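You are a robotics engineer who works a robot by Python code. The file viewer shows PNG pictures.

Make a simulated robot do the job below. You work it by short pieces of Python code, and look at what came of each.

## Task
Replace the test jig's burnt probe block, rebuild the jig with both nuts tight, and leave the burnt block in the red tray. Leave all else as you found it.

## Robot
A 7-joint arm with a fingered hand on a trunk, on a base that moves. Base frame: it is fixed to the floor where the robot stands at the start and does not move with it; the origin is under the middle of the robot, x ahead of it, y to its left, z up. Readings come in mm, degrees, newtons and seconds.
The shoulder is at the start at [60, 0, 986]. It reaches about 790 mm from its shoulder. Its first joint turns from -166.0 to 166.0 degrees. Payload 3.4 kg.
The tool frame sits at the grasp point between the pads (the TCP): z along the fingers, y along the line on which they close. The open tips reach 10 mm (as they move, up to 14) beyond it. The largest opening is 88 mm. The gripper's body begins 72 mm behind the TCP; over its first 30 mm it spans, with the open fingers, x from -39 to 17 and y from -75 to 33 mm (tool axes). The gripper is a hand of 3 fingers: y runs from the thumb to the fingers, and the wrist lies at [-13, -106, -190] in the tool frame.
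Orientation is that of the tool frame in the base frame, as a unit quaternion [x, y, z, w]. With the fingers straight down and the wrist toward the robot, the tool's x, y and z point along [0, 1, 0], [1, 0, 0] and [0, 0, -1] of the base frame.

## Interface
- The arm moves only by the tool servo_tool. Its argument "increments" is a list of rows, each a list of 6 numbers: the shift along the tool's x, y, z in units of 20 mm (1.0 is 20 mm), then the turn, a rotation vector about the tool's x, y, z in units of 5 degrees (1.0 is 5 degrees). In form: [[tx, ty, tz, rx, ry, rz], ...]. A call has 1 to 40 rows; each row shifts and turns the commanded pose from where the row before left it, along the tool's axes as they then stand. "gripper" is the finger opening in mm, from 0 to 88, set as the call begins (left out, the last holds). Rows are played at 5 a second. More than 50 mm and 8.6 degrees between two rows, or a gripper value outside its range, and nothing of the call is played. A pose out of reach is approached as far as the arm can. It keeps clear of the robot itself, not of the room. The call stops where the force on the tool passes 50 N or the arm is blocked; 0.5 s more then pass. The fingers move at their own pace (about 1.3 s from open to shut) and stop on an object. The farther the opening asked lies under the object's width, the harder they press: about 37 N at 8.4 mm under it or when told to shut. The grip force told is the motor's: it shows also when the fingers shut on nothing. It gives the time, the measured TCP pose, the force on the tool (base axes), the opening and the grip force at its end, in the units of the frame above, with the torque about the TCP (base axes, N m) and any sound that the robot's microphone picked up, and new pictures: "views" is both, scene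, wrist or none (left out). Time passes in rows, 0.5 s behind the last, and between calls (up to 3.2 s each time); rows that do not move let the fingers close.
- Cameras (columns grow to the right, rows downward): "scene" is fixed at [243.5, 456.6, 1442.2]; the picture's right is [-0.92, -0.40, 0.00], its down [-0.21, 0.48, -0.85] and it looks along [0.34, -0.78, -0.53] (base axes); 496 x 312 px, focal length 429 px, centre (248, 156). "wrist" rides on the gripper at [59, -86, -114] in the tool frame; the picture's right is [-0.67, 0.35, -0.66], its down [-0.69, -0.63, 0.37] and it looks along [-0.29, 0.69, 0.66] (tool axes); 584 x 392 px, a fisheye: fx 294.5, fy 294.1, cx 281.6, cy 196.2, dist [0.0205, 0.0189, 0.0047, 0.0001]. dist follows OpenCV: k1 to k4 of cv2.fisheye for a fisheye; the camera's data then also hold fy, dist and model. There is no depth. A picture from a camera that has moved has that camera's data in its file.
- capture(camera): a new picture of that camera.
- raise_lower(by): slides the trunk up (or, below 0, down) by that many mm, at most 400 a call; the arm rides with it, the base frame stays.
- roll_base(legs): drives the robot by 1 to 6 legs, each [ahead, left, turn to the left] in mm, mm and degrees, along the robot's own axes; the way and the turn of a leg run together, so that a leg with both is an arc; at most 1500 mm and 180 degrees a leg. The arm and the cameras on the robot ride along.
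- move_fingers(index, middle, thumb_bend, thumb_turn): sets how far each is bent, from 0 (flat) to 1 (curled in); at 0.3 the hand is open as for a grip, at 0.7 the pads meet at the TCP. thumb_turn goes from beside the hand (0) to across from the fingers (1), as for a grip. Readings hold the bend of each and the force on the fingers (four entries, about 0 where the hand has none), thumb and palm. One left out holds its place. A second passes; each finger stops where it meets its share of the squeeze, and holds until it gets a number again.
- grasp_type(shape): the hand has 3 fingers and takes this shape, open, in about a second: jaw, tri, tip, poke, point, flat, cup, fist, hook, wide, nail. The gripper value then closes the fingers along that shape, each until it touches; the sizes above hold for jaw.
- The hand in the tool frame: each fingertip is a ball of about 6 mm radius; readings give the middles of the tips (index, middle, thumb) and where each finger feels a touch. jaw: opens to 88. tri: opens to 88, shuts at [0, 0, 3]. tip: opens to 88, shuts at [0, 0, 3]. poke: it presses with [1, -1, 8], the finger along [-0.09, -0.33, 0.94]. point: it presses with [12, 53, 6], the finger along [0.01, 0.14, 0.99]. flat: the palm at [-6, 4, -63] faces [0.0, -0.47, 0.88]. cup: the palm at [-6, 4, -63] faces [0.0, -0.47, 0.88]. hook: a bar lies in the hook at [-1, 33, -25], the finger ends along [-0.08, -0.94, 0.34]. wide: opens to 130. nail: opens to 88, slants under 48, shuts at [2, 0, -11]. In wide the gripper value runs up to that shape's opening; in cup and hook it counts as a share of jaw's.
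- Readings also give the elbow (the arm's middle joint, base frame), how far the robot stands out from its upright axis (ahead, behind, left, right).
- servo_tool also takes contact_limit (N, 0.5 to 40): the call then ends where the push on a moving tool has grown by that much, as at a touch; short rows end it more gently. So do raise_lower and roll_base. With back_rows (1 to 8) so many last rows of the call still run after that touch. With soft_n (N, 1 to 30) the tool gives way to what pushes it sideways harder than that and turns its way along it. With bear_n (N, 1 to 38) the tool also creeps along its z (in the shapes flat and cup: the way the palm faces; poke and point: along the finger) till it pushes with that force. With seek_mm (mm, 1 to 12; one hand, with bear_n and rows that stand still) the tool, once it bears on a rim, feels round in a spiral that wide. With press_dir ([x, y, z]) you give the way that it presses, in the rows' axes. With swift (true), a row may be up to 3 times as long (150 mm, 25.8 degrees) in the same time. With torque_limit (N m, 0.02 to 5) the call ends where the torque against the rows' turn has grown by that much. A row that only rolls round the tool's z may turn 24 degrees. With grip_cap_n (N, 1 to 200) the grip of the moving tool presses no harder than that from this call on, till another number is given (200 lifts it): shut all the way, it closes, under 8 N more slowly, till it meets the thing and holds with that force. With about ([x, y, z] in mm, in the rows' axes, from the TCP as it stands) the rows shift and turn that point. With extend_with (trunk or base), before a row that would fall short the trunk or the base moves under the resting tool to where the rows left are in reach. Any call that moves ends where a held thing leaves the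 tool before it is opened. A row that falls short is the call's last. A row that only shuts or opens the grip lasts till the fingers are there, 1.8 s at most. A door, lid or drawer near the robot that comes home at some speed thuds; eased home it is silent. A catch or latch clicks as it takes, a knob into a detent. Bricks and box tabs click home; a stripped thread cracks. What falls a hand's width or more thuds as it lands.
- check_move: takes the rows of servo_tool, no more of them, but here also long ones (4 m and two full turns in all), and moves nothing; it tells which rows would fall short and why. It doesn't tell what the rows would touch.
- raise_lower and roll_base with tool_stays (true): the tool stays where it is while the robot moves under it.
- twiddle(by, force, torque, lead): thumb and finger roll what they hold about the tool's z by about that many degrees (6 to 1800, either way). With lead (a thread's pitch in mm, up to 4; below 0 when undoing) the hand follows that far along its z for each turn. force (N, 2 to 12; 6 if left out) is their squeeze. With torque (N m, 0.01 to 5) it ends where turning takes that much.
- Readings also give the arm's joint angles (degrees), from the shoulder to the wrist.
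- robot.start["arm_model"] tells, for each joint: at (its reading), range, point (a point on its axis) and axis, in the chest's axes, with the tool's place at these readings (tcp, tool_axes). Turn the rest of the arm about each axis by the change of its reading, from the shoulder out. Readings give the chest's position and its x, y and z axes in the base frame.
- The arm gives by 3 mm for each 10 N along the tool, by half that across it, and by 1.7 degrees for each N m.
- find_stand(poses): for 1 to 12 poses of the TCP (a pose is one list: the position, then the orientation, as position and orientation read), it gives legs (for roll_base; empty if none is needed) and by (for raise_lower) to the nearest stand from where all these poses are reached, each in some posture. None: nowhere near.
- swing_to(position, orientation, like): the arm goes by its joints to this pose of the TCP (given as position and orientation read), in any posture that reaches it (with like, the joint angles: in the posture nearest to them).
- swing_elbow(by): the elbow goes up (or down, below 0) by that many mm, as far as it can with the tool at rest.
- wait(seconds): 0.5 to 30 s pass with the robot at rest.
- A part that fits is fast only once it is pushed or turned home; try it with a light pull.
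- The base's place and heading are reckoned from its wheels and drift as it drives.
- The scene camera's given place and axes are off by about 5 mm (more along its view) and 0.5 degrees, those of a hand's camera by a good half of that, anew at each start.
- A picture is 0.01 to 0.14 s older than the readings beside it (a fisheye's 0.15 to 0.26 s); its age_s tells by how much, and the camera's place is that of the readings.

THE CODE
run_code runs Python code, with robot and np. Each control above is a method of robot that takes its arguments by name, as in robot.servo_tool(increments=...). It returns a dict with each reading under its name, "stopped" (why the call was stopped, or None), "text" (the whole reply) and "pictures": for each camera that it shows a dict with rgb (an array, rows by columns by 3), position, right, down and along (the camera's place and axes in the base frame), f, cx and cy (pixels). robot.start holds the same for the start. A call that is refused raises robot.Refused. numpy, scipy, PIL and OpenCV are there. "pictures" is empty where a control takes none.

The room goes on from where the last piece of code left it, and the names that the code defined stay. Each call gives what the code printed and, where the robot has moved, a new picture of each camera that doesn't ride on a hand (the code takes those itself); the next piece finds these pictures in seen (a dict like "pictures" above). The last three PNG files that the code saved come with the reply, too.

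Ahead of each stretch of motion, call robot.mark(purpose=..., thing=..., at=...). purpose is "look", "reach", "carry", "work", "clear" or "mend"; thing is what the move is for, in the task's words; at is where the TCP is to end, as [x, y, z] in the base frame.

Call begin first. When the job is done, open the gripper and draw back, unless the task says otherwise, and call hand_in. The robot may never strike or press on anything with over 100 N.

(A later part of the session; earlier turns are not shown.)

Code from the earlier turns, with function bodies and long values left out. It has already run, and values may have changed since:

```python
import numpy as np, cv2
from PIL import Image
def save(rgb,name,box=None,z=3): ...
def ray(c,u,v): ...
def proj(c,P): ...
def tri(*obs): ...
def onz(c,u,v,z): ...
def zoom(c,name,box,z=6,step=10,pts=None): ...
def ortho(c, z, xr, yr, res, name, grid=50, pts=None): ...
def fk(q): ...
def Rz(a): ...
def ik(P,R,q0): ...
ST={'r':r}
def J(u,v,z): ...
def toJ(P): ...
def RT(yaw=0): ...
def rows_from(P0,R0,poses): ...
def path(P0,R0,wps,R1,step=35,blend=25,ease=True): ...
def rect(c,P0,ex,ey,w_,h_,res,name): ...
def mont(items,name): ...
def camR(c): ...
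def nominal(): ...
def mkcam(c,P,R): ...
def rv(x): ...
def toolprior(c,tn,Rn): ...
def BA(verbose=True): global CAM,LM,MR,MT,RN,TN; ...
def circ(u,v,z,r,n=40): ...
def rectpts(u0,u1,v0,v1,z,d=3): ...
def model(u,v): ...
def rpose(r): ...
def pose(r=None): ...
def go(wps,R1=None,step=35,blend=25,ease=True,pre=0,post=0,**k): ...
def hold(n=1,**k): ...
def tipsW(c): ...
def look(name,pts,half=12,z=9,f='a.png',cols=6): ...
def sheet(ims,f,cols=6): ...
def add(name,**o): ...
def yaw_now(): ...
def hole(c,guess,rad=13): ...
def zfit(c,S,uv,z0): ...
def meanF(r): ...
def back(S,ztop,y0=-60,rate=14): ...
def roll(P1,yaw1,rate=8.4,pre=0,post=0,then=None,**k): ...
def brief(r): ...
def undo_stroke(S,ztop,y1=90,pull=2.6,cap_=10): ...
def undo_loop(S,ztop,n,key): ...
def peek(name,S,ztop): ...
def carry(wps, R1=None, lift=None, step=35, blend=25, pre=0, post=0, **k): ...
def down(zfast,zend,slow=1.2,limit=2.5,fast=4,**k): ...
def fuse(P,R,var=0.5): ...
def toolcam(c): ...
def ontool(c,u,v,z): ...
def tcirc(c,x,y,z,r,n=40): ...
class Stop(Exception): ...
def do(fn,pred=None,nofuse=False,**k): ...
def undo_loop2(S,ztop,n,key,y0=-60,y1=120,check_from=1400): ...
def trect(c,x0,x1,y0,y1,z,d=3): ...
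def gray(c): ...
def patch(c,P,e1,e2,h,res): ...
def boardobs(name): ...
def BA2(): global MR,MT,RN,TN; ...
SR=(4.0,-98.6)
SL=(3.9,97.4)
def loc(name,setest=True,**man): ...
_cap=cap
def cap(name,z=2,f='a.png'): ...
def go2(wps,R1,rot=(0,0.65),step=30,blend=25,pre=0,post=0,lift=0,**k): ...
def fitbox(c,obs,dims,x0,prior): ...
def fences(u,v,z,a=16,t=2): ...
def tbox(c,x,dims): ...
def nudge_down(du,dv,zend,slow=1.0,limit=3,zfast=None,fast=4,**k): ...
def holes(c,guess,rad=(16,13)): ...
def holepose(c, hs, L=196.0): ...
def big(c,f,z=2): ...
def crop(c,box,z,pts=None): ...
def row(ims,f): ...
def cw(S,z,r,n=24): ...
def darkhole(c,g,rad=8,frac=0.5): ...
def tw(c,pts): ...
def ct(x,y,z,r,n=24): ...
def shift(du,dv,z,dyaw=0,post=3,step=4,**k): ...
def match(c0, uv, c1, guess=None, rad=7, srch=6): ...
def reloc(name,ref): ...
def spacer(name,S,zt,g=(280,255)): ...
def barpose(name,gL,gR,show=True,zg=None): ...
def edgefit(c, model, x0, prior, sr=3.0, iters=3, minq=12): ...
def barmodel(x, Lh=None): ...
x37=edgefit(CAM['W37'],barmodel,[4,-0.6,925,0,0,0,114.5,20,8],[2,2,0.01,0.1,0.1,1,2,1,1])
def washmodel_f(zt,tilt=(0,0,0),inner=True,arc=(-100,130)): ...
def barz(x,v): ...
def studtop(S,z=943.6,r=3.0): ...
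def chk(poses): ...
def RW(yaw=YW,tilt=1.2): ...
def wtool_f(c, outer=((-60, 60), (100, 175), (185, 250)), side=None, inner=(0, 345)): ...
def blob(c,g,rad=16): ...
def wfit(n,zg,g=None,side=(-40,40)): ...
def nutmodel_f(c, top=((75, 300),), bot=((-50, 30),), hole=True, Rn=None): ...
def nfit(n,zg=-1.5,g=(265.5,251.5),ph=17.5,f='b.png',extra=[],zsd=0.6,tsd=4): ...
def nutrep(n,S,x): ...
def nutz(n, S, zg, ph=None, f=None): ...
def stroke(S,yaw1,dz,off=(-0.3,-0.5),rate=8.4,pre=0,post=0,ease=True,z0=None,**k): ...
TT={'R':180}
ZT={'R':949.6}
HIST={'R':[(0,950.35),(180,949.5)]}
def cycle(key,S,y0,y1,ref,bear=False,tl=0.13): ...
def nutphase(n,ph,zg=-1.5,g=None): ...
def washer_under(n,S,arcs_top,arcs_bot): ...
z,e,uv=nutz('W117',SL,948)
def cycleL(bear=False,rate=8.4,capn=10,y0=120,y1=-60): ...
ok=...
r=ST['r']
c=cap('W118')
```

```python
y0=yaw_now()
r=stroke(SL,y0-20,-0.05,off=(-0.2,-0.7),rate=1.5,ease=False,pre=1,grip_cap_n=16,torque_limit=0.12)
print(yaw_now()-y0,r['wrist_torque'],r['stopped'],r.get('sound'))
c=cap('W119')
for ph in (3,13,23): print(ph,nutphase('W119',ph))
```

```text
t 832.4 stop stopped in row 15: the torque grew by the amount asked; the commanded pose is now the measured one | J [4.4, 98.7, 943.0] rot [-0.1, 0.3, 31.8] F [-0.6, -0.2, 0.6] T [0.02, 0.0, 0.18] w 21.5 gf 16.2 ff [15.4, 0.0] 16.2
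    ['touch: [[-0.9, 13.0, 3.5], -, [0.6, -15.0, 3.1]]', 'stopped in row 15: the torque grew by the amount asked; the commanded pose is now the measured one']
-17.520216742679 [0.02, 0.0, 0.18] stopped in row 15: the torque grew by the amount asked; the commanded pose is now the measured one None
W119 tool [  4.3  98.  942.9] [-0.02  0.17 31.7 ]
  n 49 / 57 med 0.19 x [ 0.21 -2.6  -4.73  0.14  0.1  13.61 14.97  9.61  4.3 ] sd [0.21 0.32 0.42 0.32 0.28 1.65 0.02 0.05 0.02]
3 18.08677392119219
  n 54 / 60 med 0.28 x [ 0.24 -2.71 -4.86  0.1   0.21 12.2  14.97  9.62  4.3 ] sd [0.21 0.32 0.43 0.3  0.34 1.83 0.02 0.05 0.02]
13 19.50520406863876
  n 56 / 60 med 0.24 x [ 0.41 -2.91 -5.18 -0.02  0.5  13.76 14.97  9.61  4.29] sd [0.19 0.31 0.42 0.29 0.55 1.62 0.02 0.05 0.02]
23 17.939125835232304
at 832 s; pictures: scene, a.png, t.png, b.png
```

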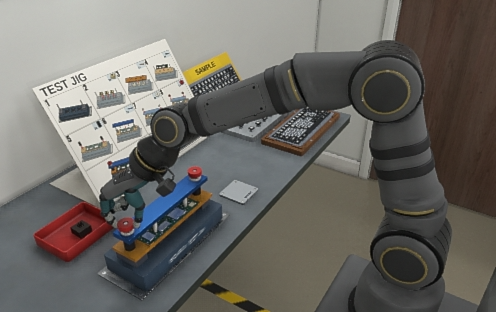

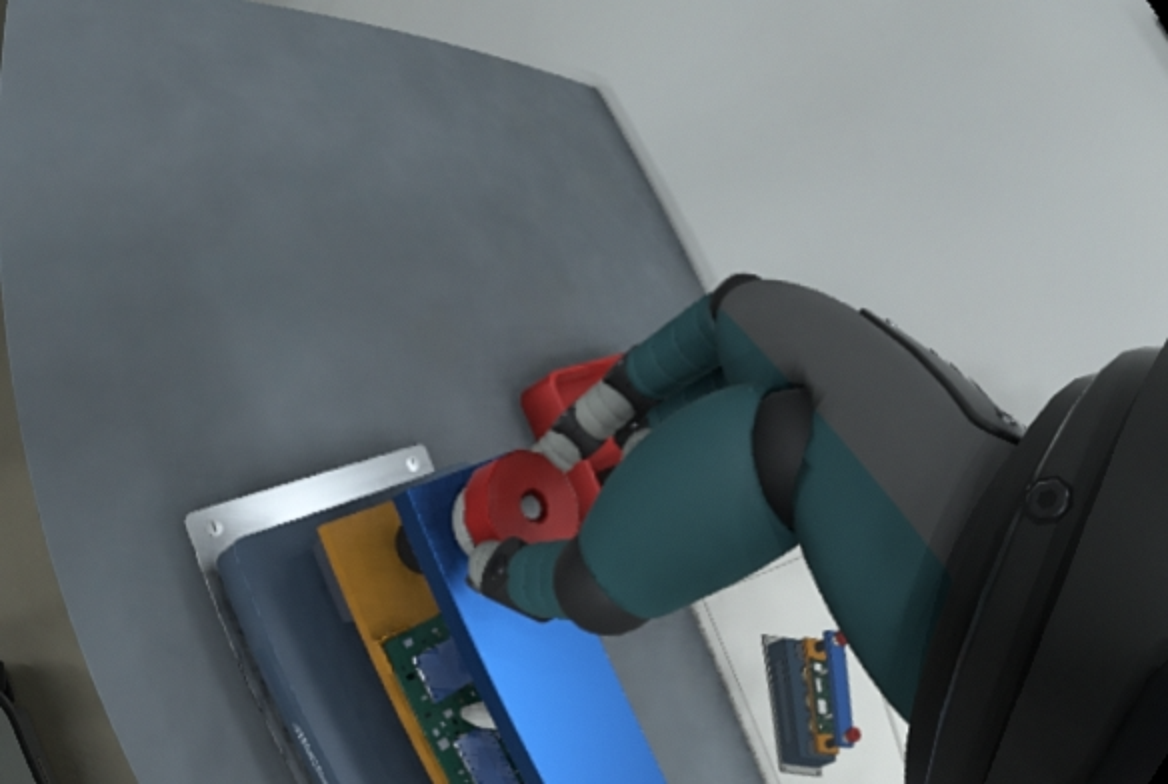

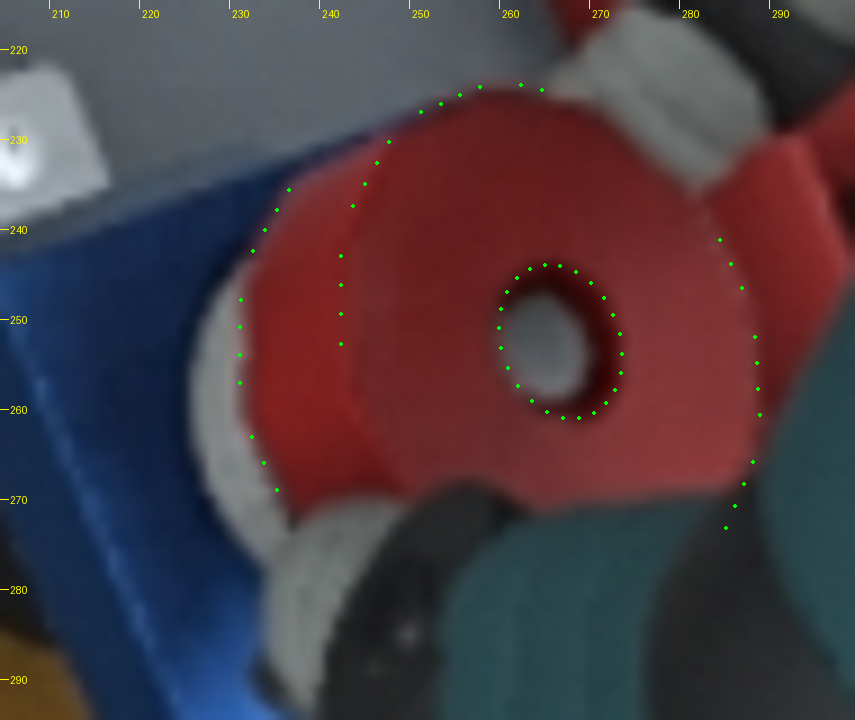

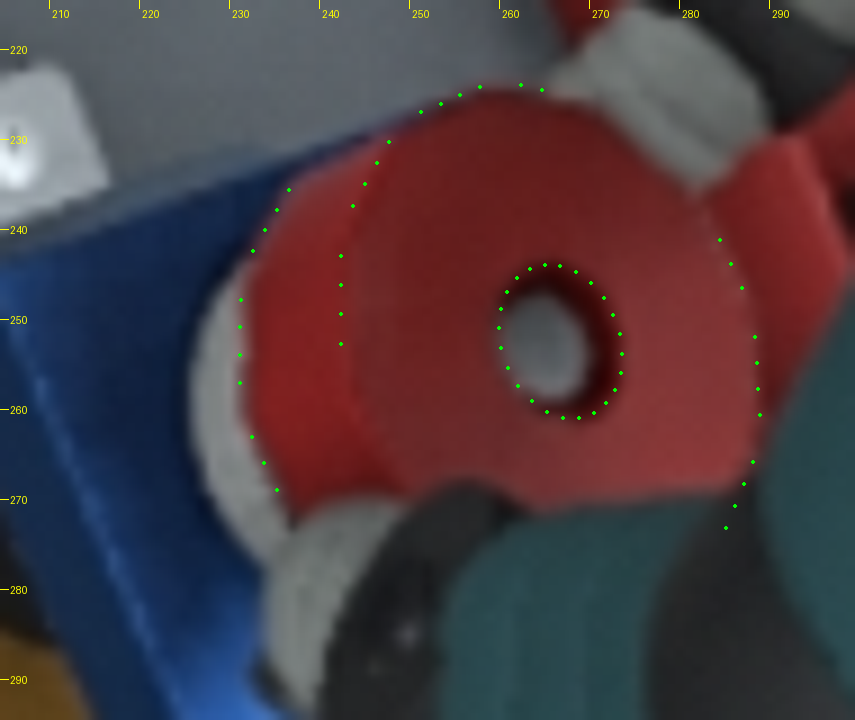

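```python
row([crop(CAM[n],(215,215,300,295),7) for n in ('W4','W110')],'a.png')
row([crop(CAM[n],(215,215,300,295),7) for n in ('W24','W119')],'b.png')
for n in ('W4','W110','W24','W119'): print(n,toJ(CAM[n]['tool'][0]))
```

```text
W4 [  4.7 -98.9 943.4]
W110 [  4.4 -97.5 943.8]
W24 [  4.2  97.2 942.9]
W119 [  4.3  98.  942.9]
at 832 s; pictures: a.png, t.png, b.png
```

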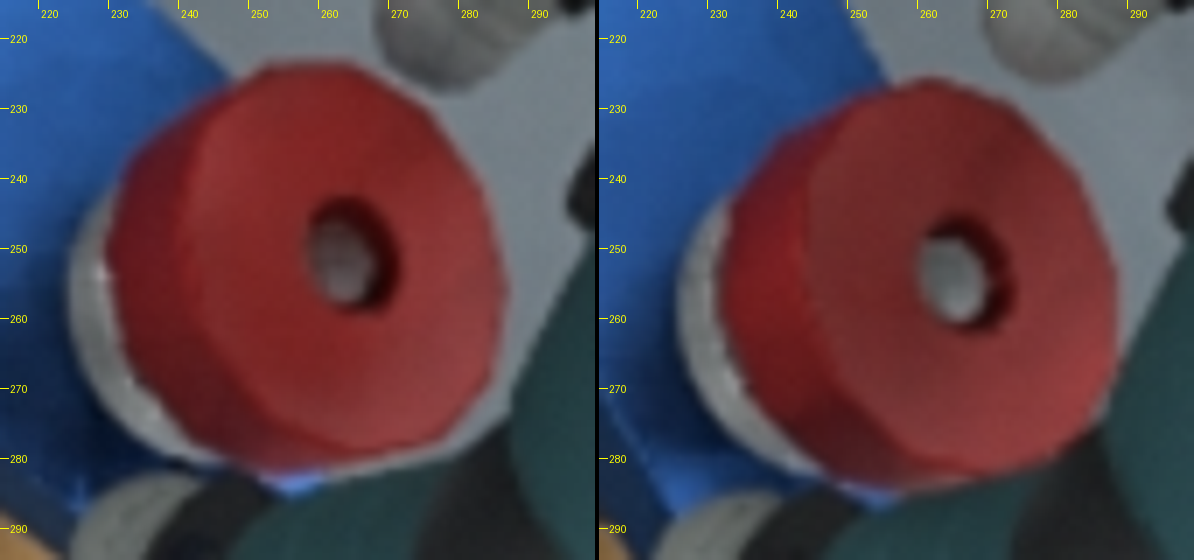

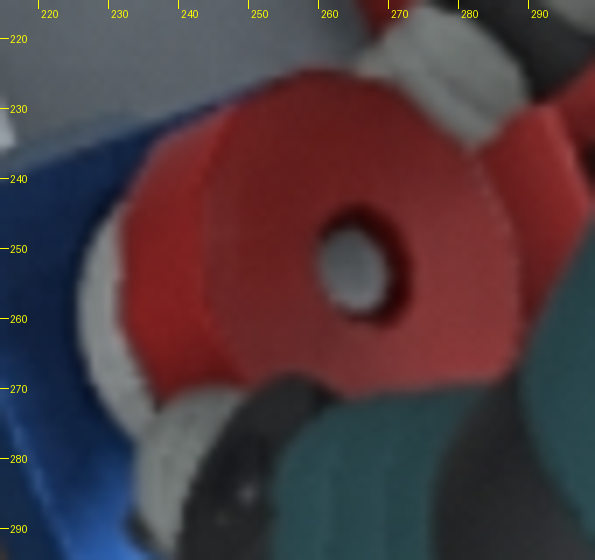

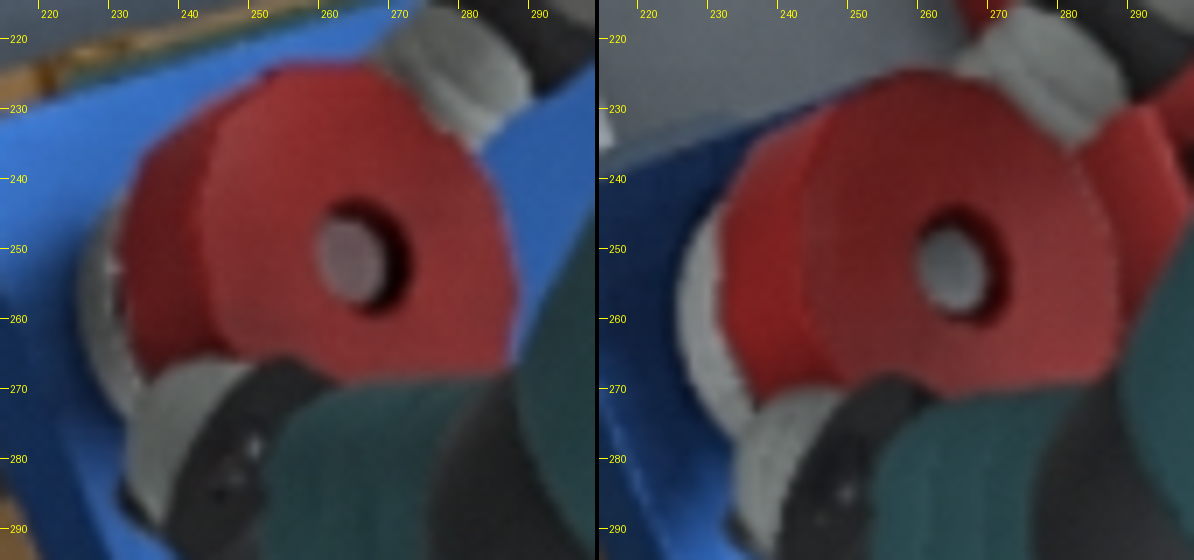

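```python
robot.mark(purpose='clear',thing='left nut and the finished jig',at=[float(x) for x in J(-75,-110,1025)])
r=carry([J(0,90,995),J(-75,-110,1025)],RT(0),lift=16,step=32,blend=25,pre=3,post=3,gripper=88,grip_cap_n=200)
c=cap('W120'); big(CAM['W2'],'b.png'); print(r['text'])
```

```text
t 841.9 stop None | J [-76.0, -108.2, 1023.7] rot [-0.0, -0.2, -0.0] F [0.3, -0.6, 0.0] T [0.0, 0.0, 0.04] w 80.2 gf 0.1 ff [0.1, 0.0] 0.0
    ['mean force: [0.0, -0.25, -0.2]']
W120 tool [ -76.1 -108.7 1024. ] [-0.02 -0.12  0.01]
W120 loc n 16 d [-0.22 -0.07  0.19 -0.07 -0.01  0.02] sd [0.41 0.46 0.49] rms 0.07 -> [ -76.3 -108.8 1024.2] [-0.09 -0.13  0.02]
t: 841.9
position: [564.8, -179.3, 1023.7]
orientation: [0.758, 0.653, 0.001, 0.001]
wrist_force: [0.3, -0.6, 0.0]
mean force: [0.0, -0.25, -0.2]
wrist_torque: [0.0, 0.0, 0.04]
grip_width: 80.2
grasp_force: 0.1
shape: tip
bend: [0.31, 0.93, 0.35, 0.98]
finger forces: [0.1, 0.0, 0.0, 0.0, 0.0, 0.0]
fingertips: [[-0.2, 47.4, 1.1], [-6.2, -2.9, -40.0], [0.8, -49.7, 1.0]]
joint angles: [9.1, -18.3, -1.5, 120.4, 9.1, 41.7, -15.6]
elbow: [162.1, -73.8, 1245.3]
joints allow a turn about the tool's z of: [130.0, -130.0]
trunk travel left (down, up): [-460.0, 130.0]
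robot x, y, heading: [151.5, -80.7, -8.6]
stands out: [479.0, 276.0, 273.0, 266.0]
chest position: [151.7, -79.6, 985.7]
chest axes: [[0.9886, -0.1503, 0.0006], [0.1503, 0.9886, -0.0005], [-0.0006, 0.0006, 1.0]]
at 843 s; pictures: scene, a.png, b.png
```

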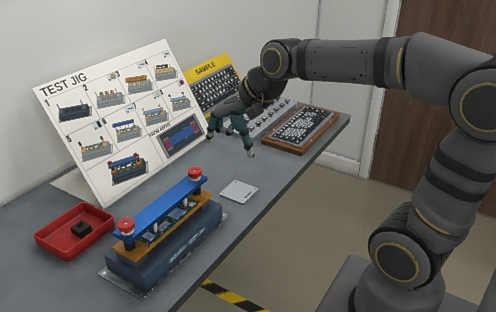

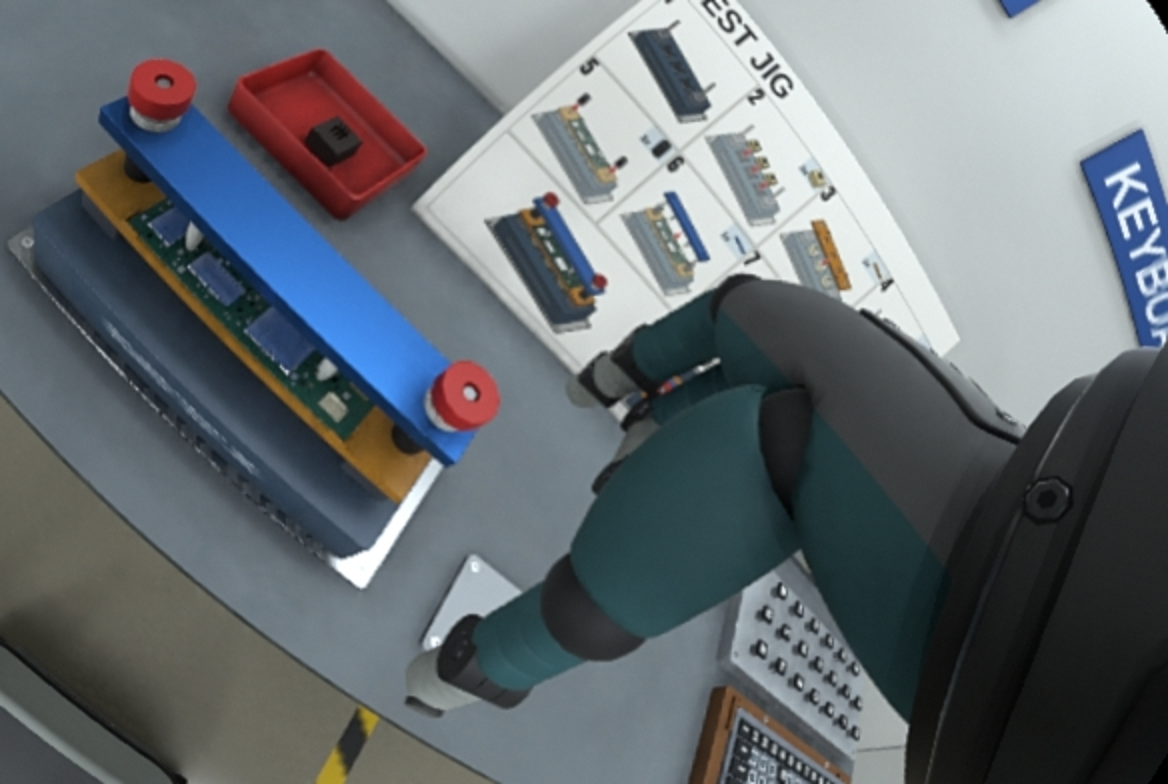

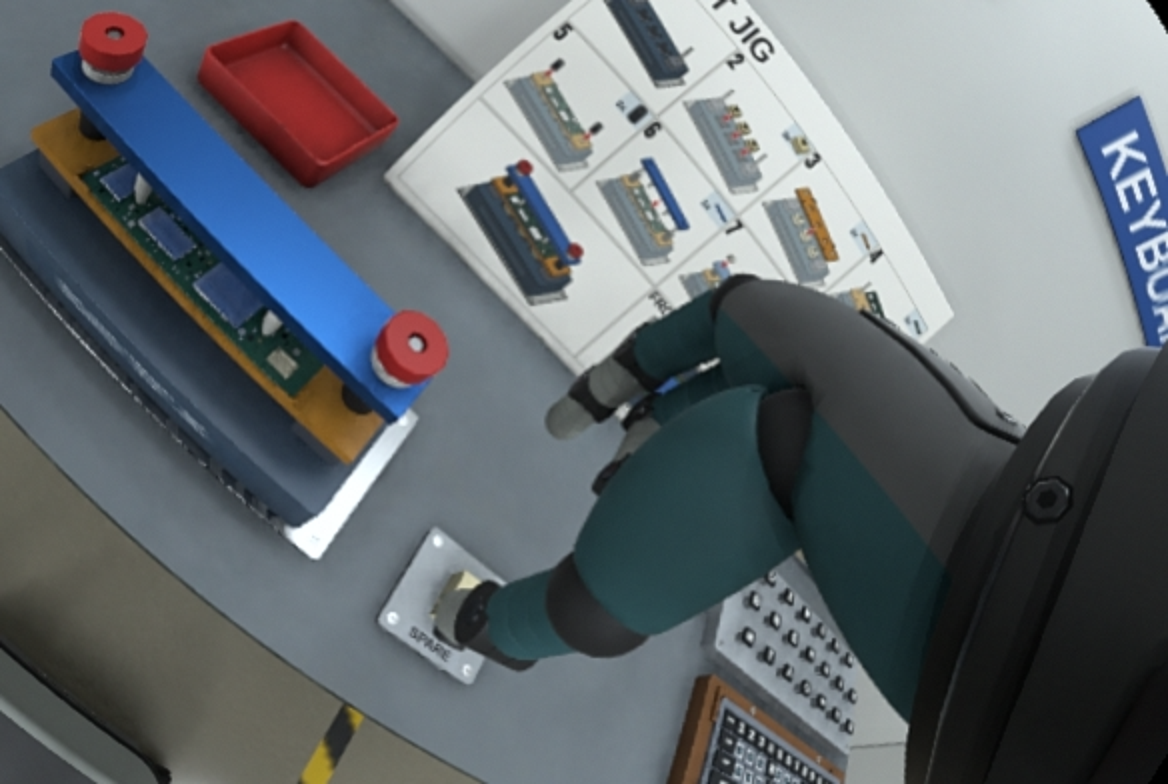

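```python
a=robot.start['pictures']['scene']['rgb']; b=robot.capture(camera='scene')['pictures']['scene']['rgb']
def up(x,box,z): 
    im=Image.fromarray(x).crop(box); return im.resize((im.width*z,im.height*z),Image.BICUBIC)
o=Image.new('RGB',(1100,1130)); o.paste(up(a,(20,25,375,305),2),(0,0)); o.paste(up(b,(20,25,375,305),2),(0,566)); o.crop((0,0,712,1130)).save('a.png')
row([up(a,(90,155,235,305),4),up(b,(90,155,235,305),4)],'b.png')
for n in ('W2','W120'):
    c=CAM[n]
    for S in (SL,SR):
        uv,ar=hole(c,proj(c,J(*S,944.8))[0],rad=9); print(n,S,np.round(zfit(c,S,uv,944.8),2))
row([crop(CAM['W102'],(320,30,480,170),4),crop(CAM['W93'],(300,0,460,140),4)],'c.png')
```

```text
W2 (3.9, 97.4) [944.15   0.14]
W2 (4.0, -98.6) [944.6   0.5]
W120 (3.9, 97.4) [944.8    0.02]
W120 (4.0, -98.6) [945.35   0.64]
at 845 s; pictures: b.png, t.png, c.png
```

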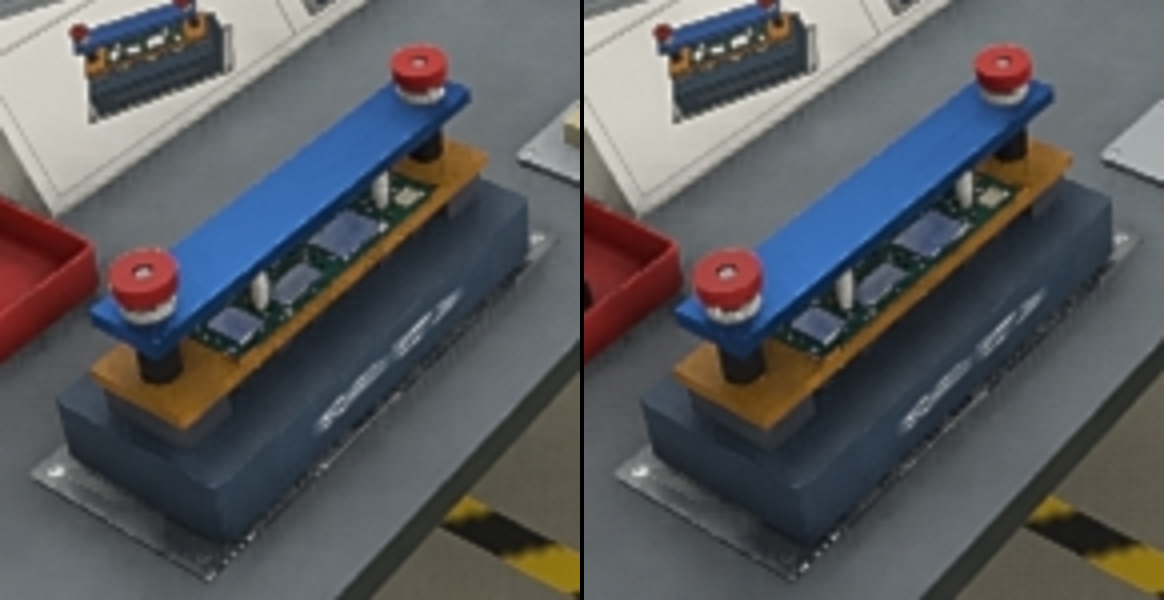

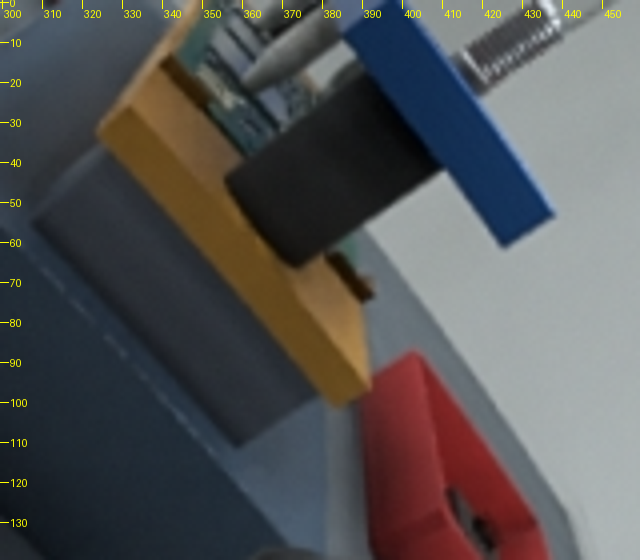

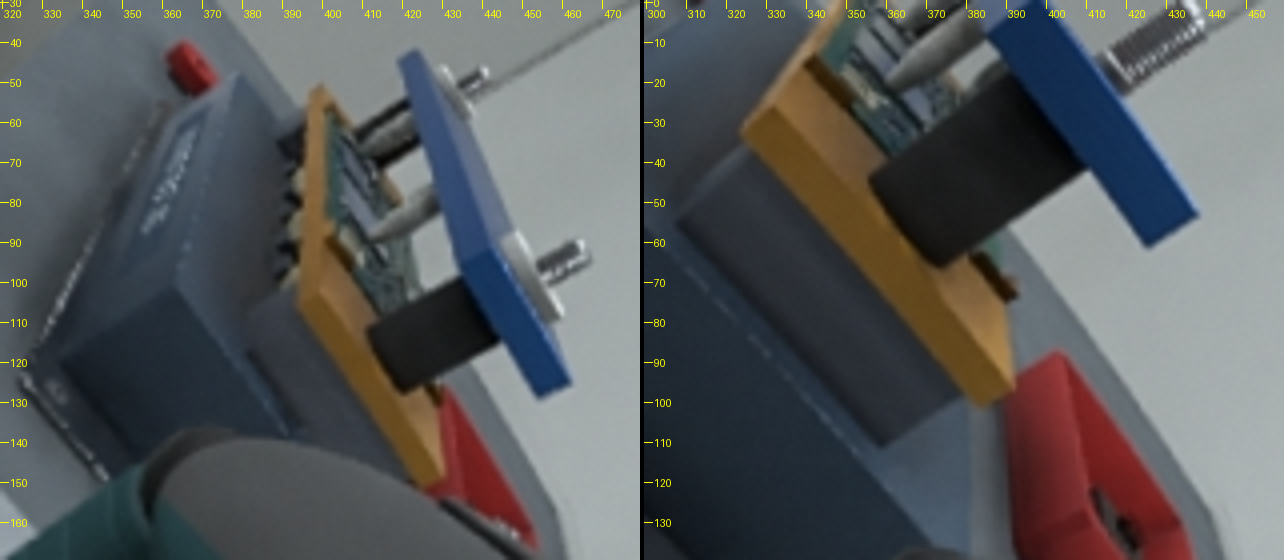

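View a.png

```text
The path a.png is not an absolute path, it should start with `/`. Maybe you meant /a.png?
```

```python
A_=a.astype(float); B_=b.astype(float); B_*=np.median(A_[200:,300:380])/np.median(B_[200:,300:380])
d=np.clip(np.abs(cv2.GaussianBlur(A_,(0,0),0.8)-cv2.GaussianBlur(B_,(0,0),0.8)).max(2)*5,0,255).astype(np.uint8)
up(np.dstack([d]*3),(0,0,496,312),2).save('d.png')
row([up(a,(20,25,375,305),2),up(b,(20,25,375,305),2)],'e.png')
for n in ('W2','W120'):
    c=loc(n,setest=False,jNL=tuple(proj(CAM[n],LM['jNL'])[0])) if False else CAM[n]
    edgefit(c,lambda x:barmodel(x),[4,-1.3,925,0,0,0,*x37[6:]],[3,3,3,.5,.5,2,.001,.001,.001])
```

```text
n 100 / 123 med 0.09 x [  3.52  -0.45 925.35  -0.78  -0.46  -0.28 115.38  20.04   9.11] sd [0.42 0.18 0.62 0.41 0.19 0.27 0.   0.   0.  ]
  n 99 / 123 med 0.1 x [  4.7   -1.49 924.87  -0.08  -0.59   0.44 115.38  20.04   9.11] sd [0.21 0.23 0.29 0.3  0.17 0.21 0.   0.   0.  ]
at 845 s; pictures: d.png, e.png
```

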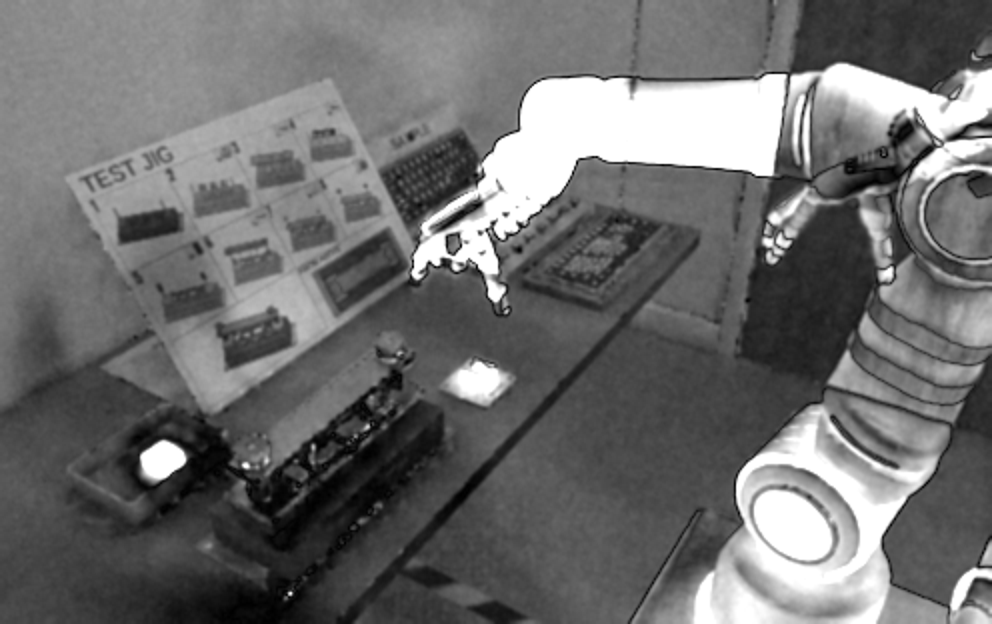

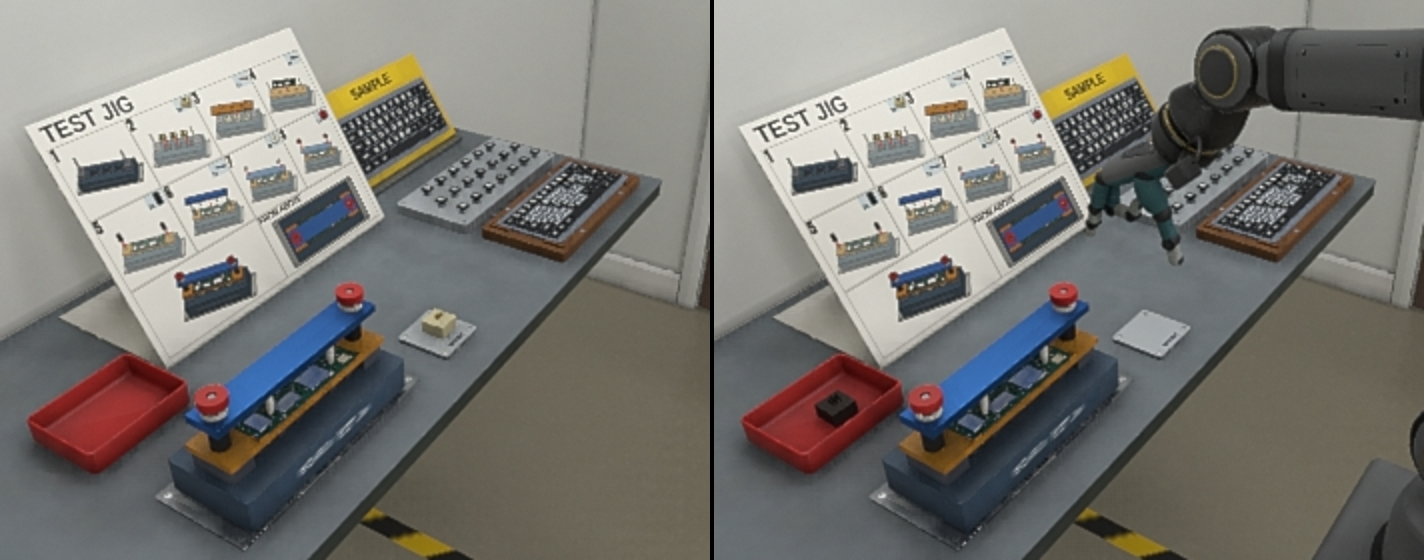

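Request:
hand_in()

```text
Handed in.
```

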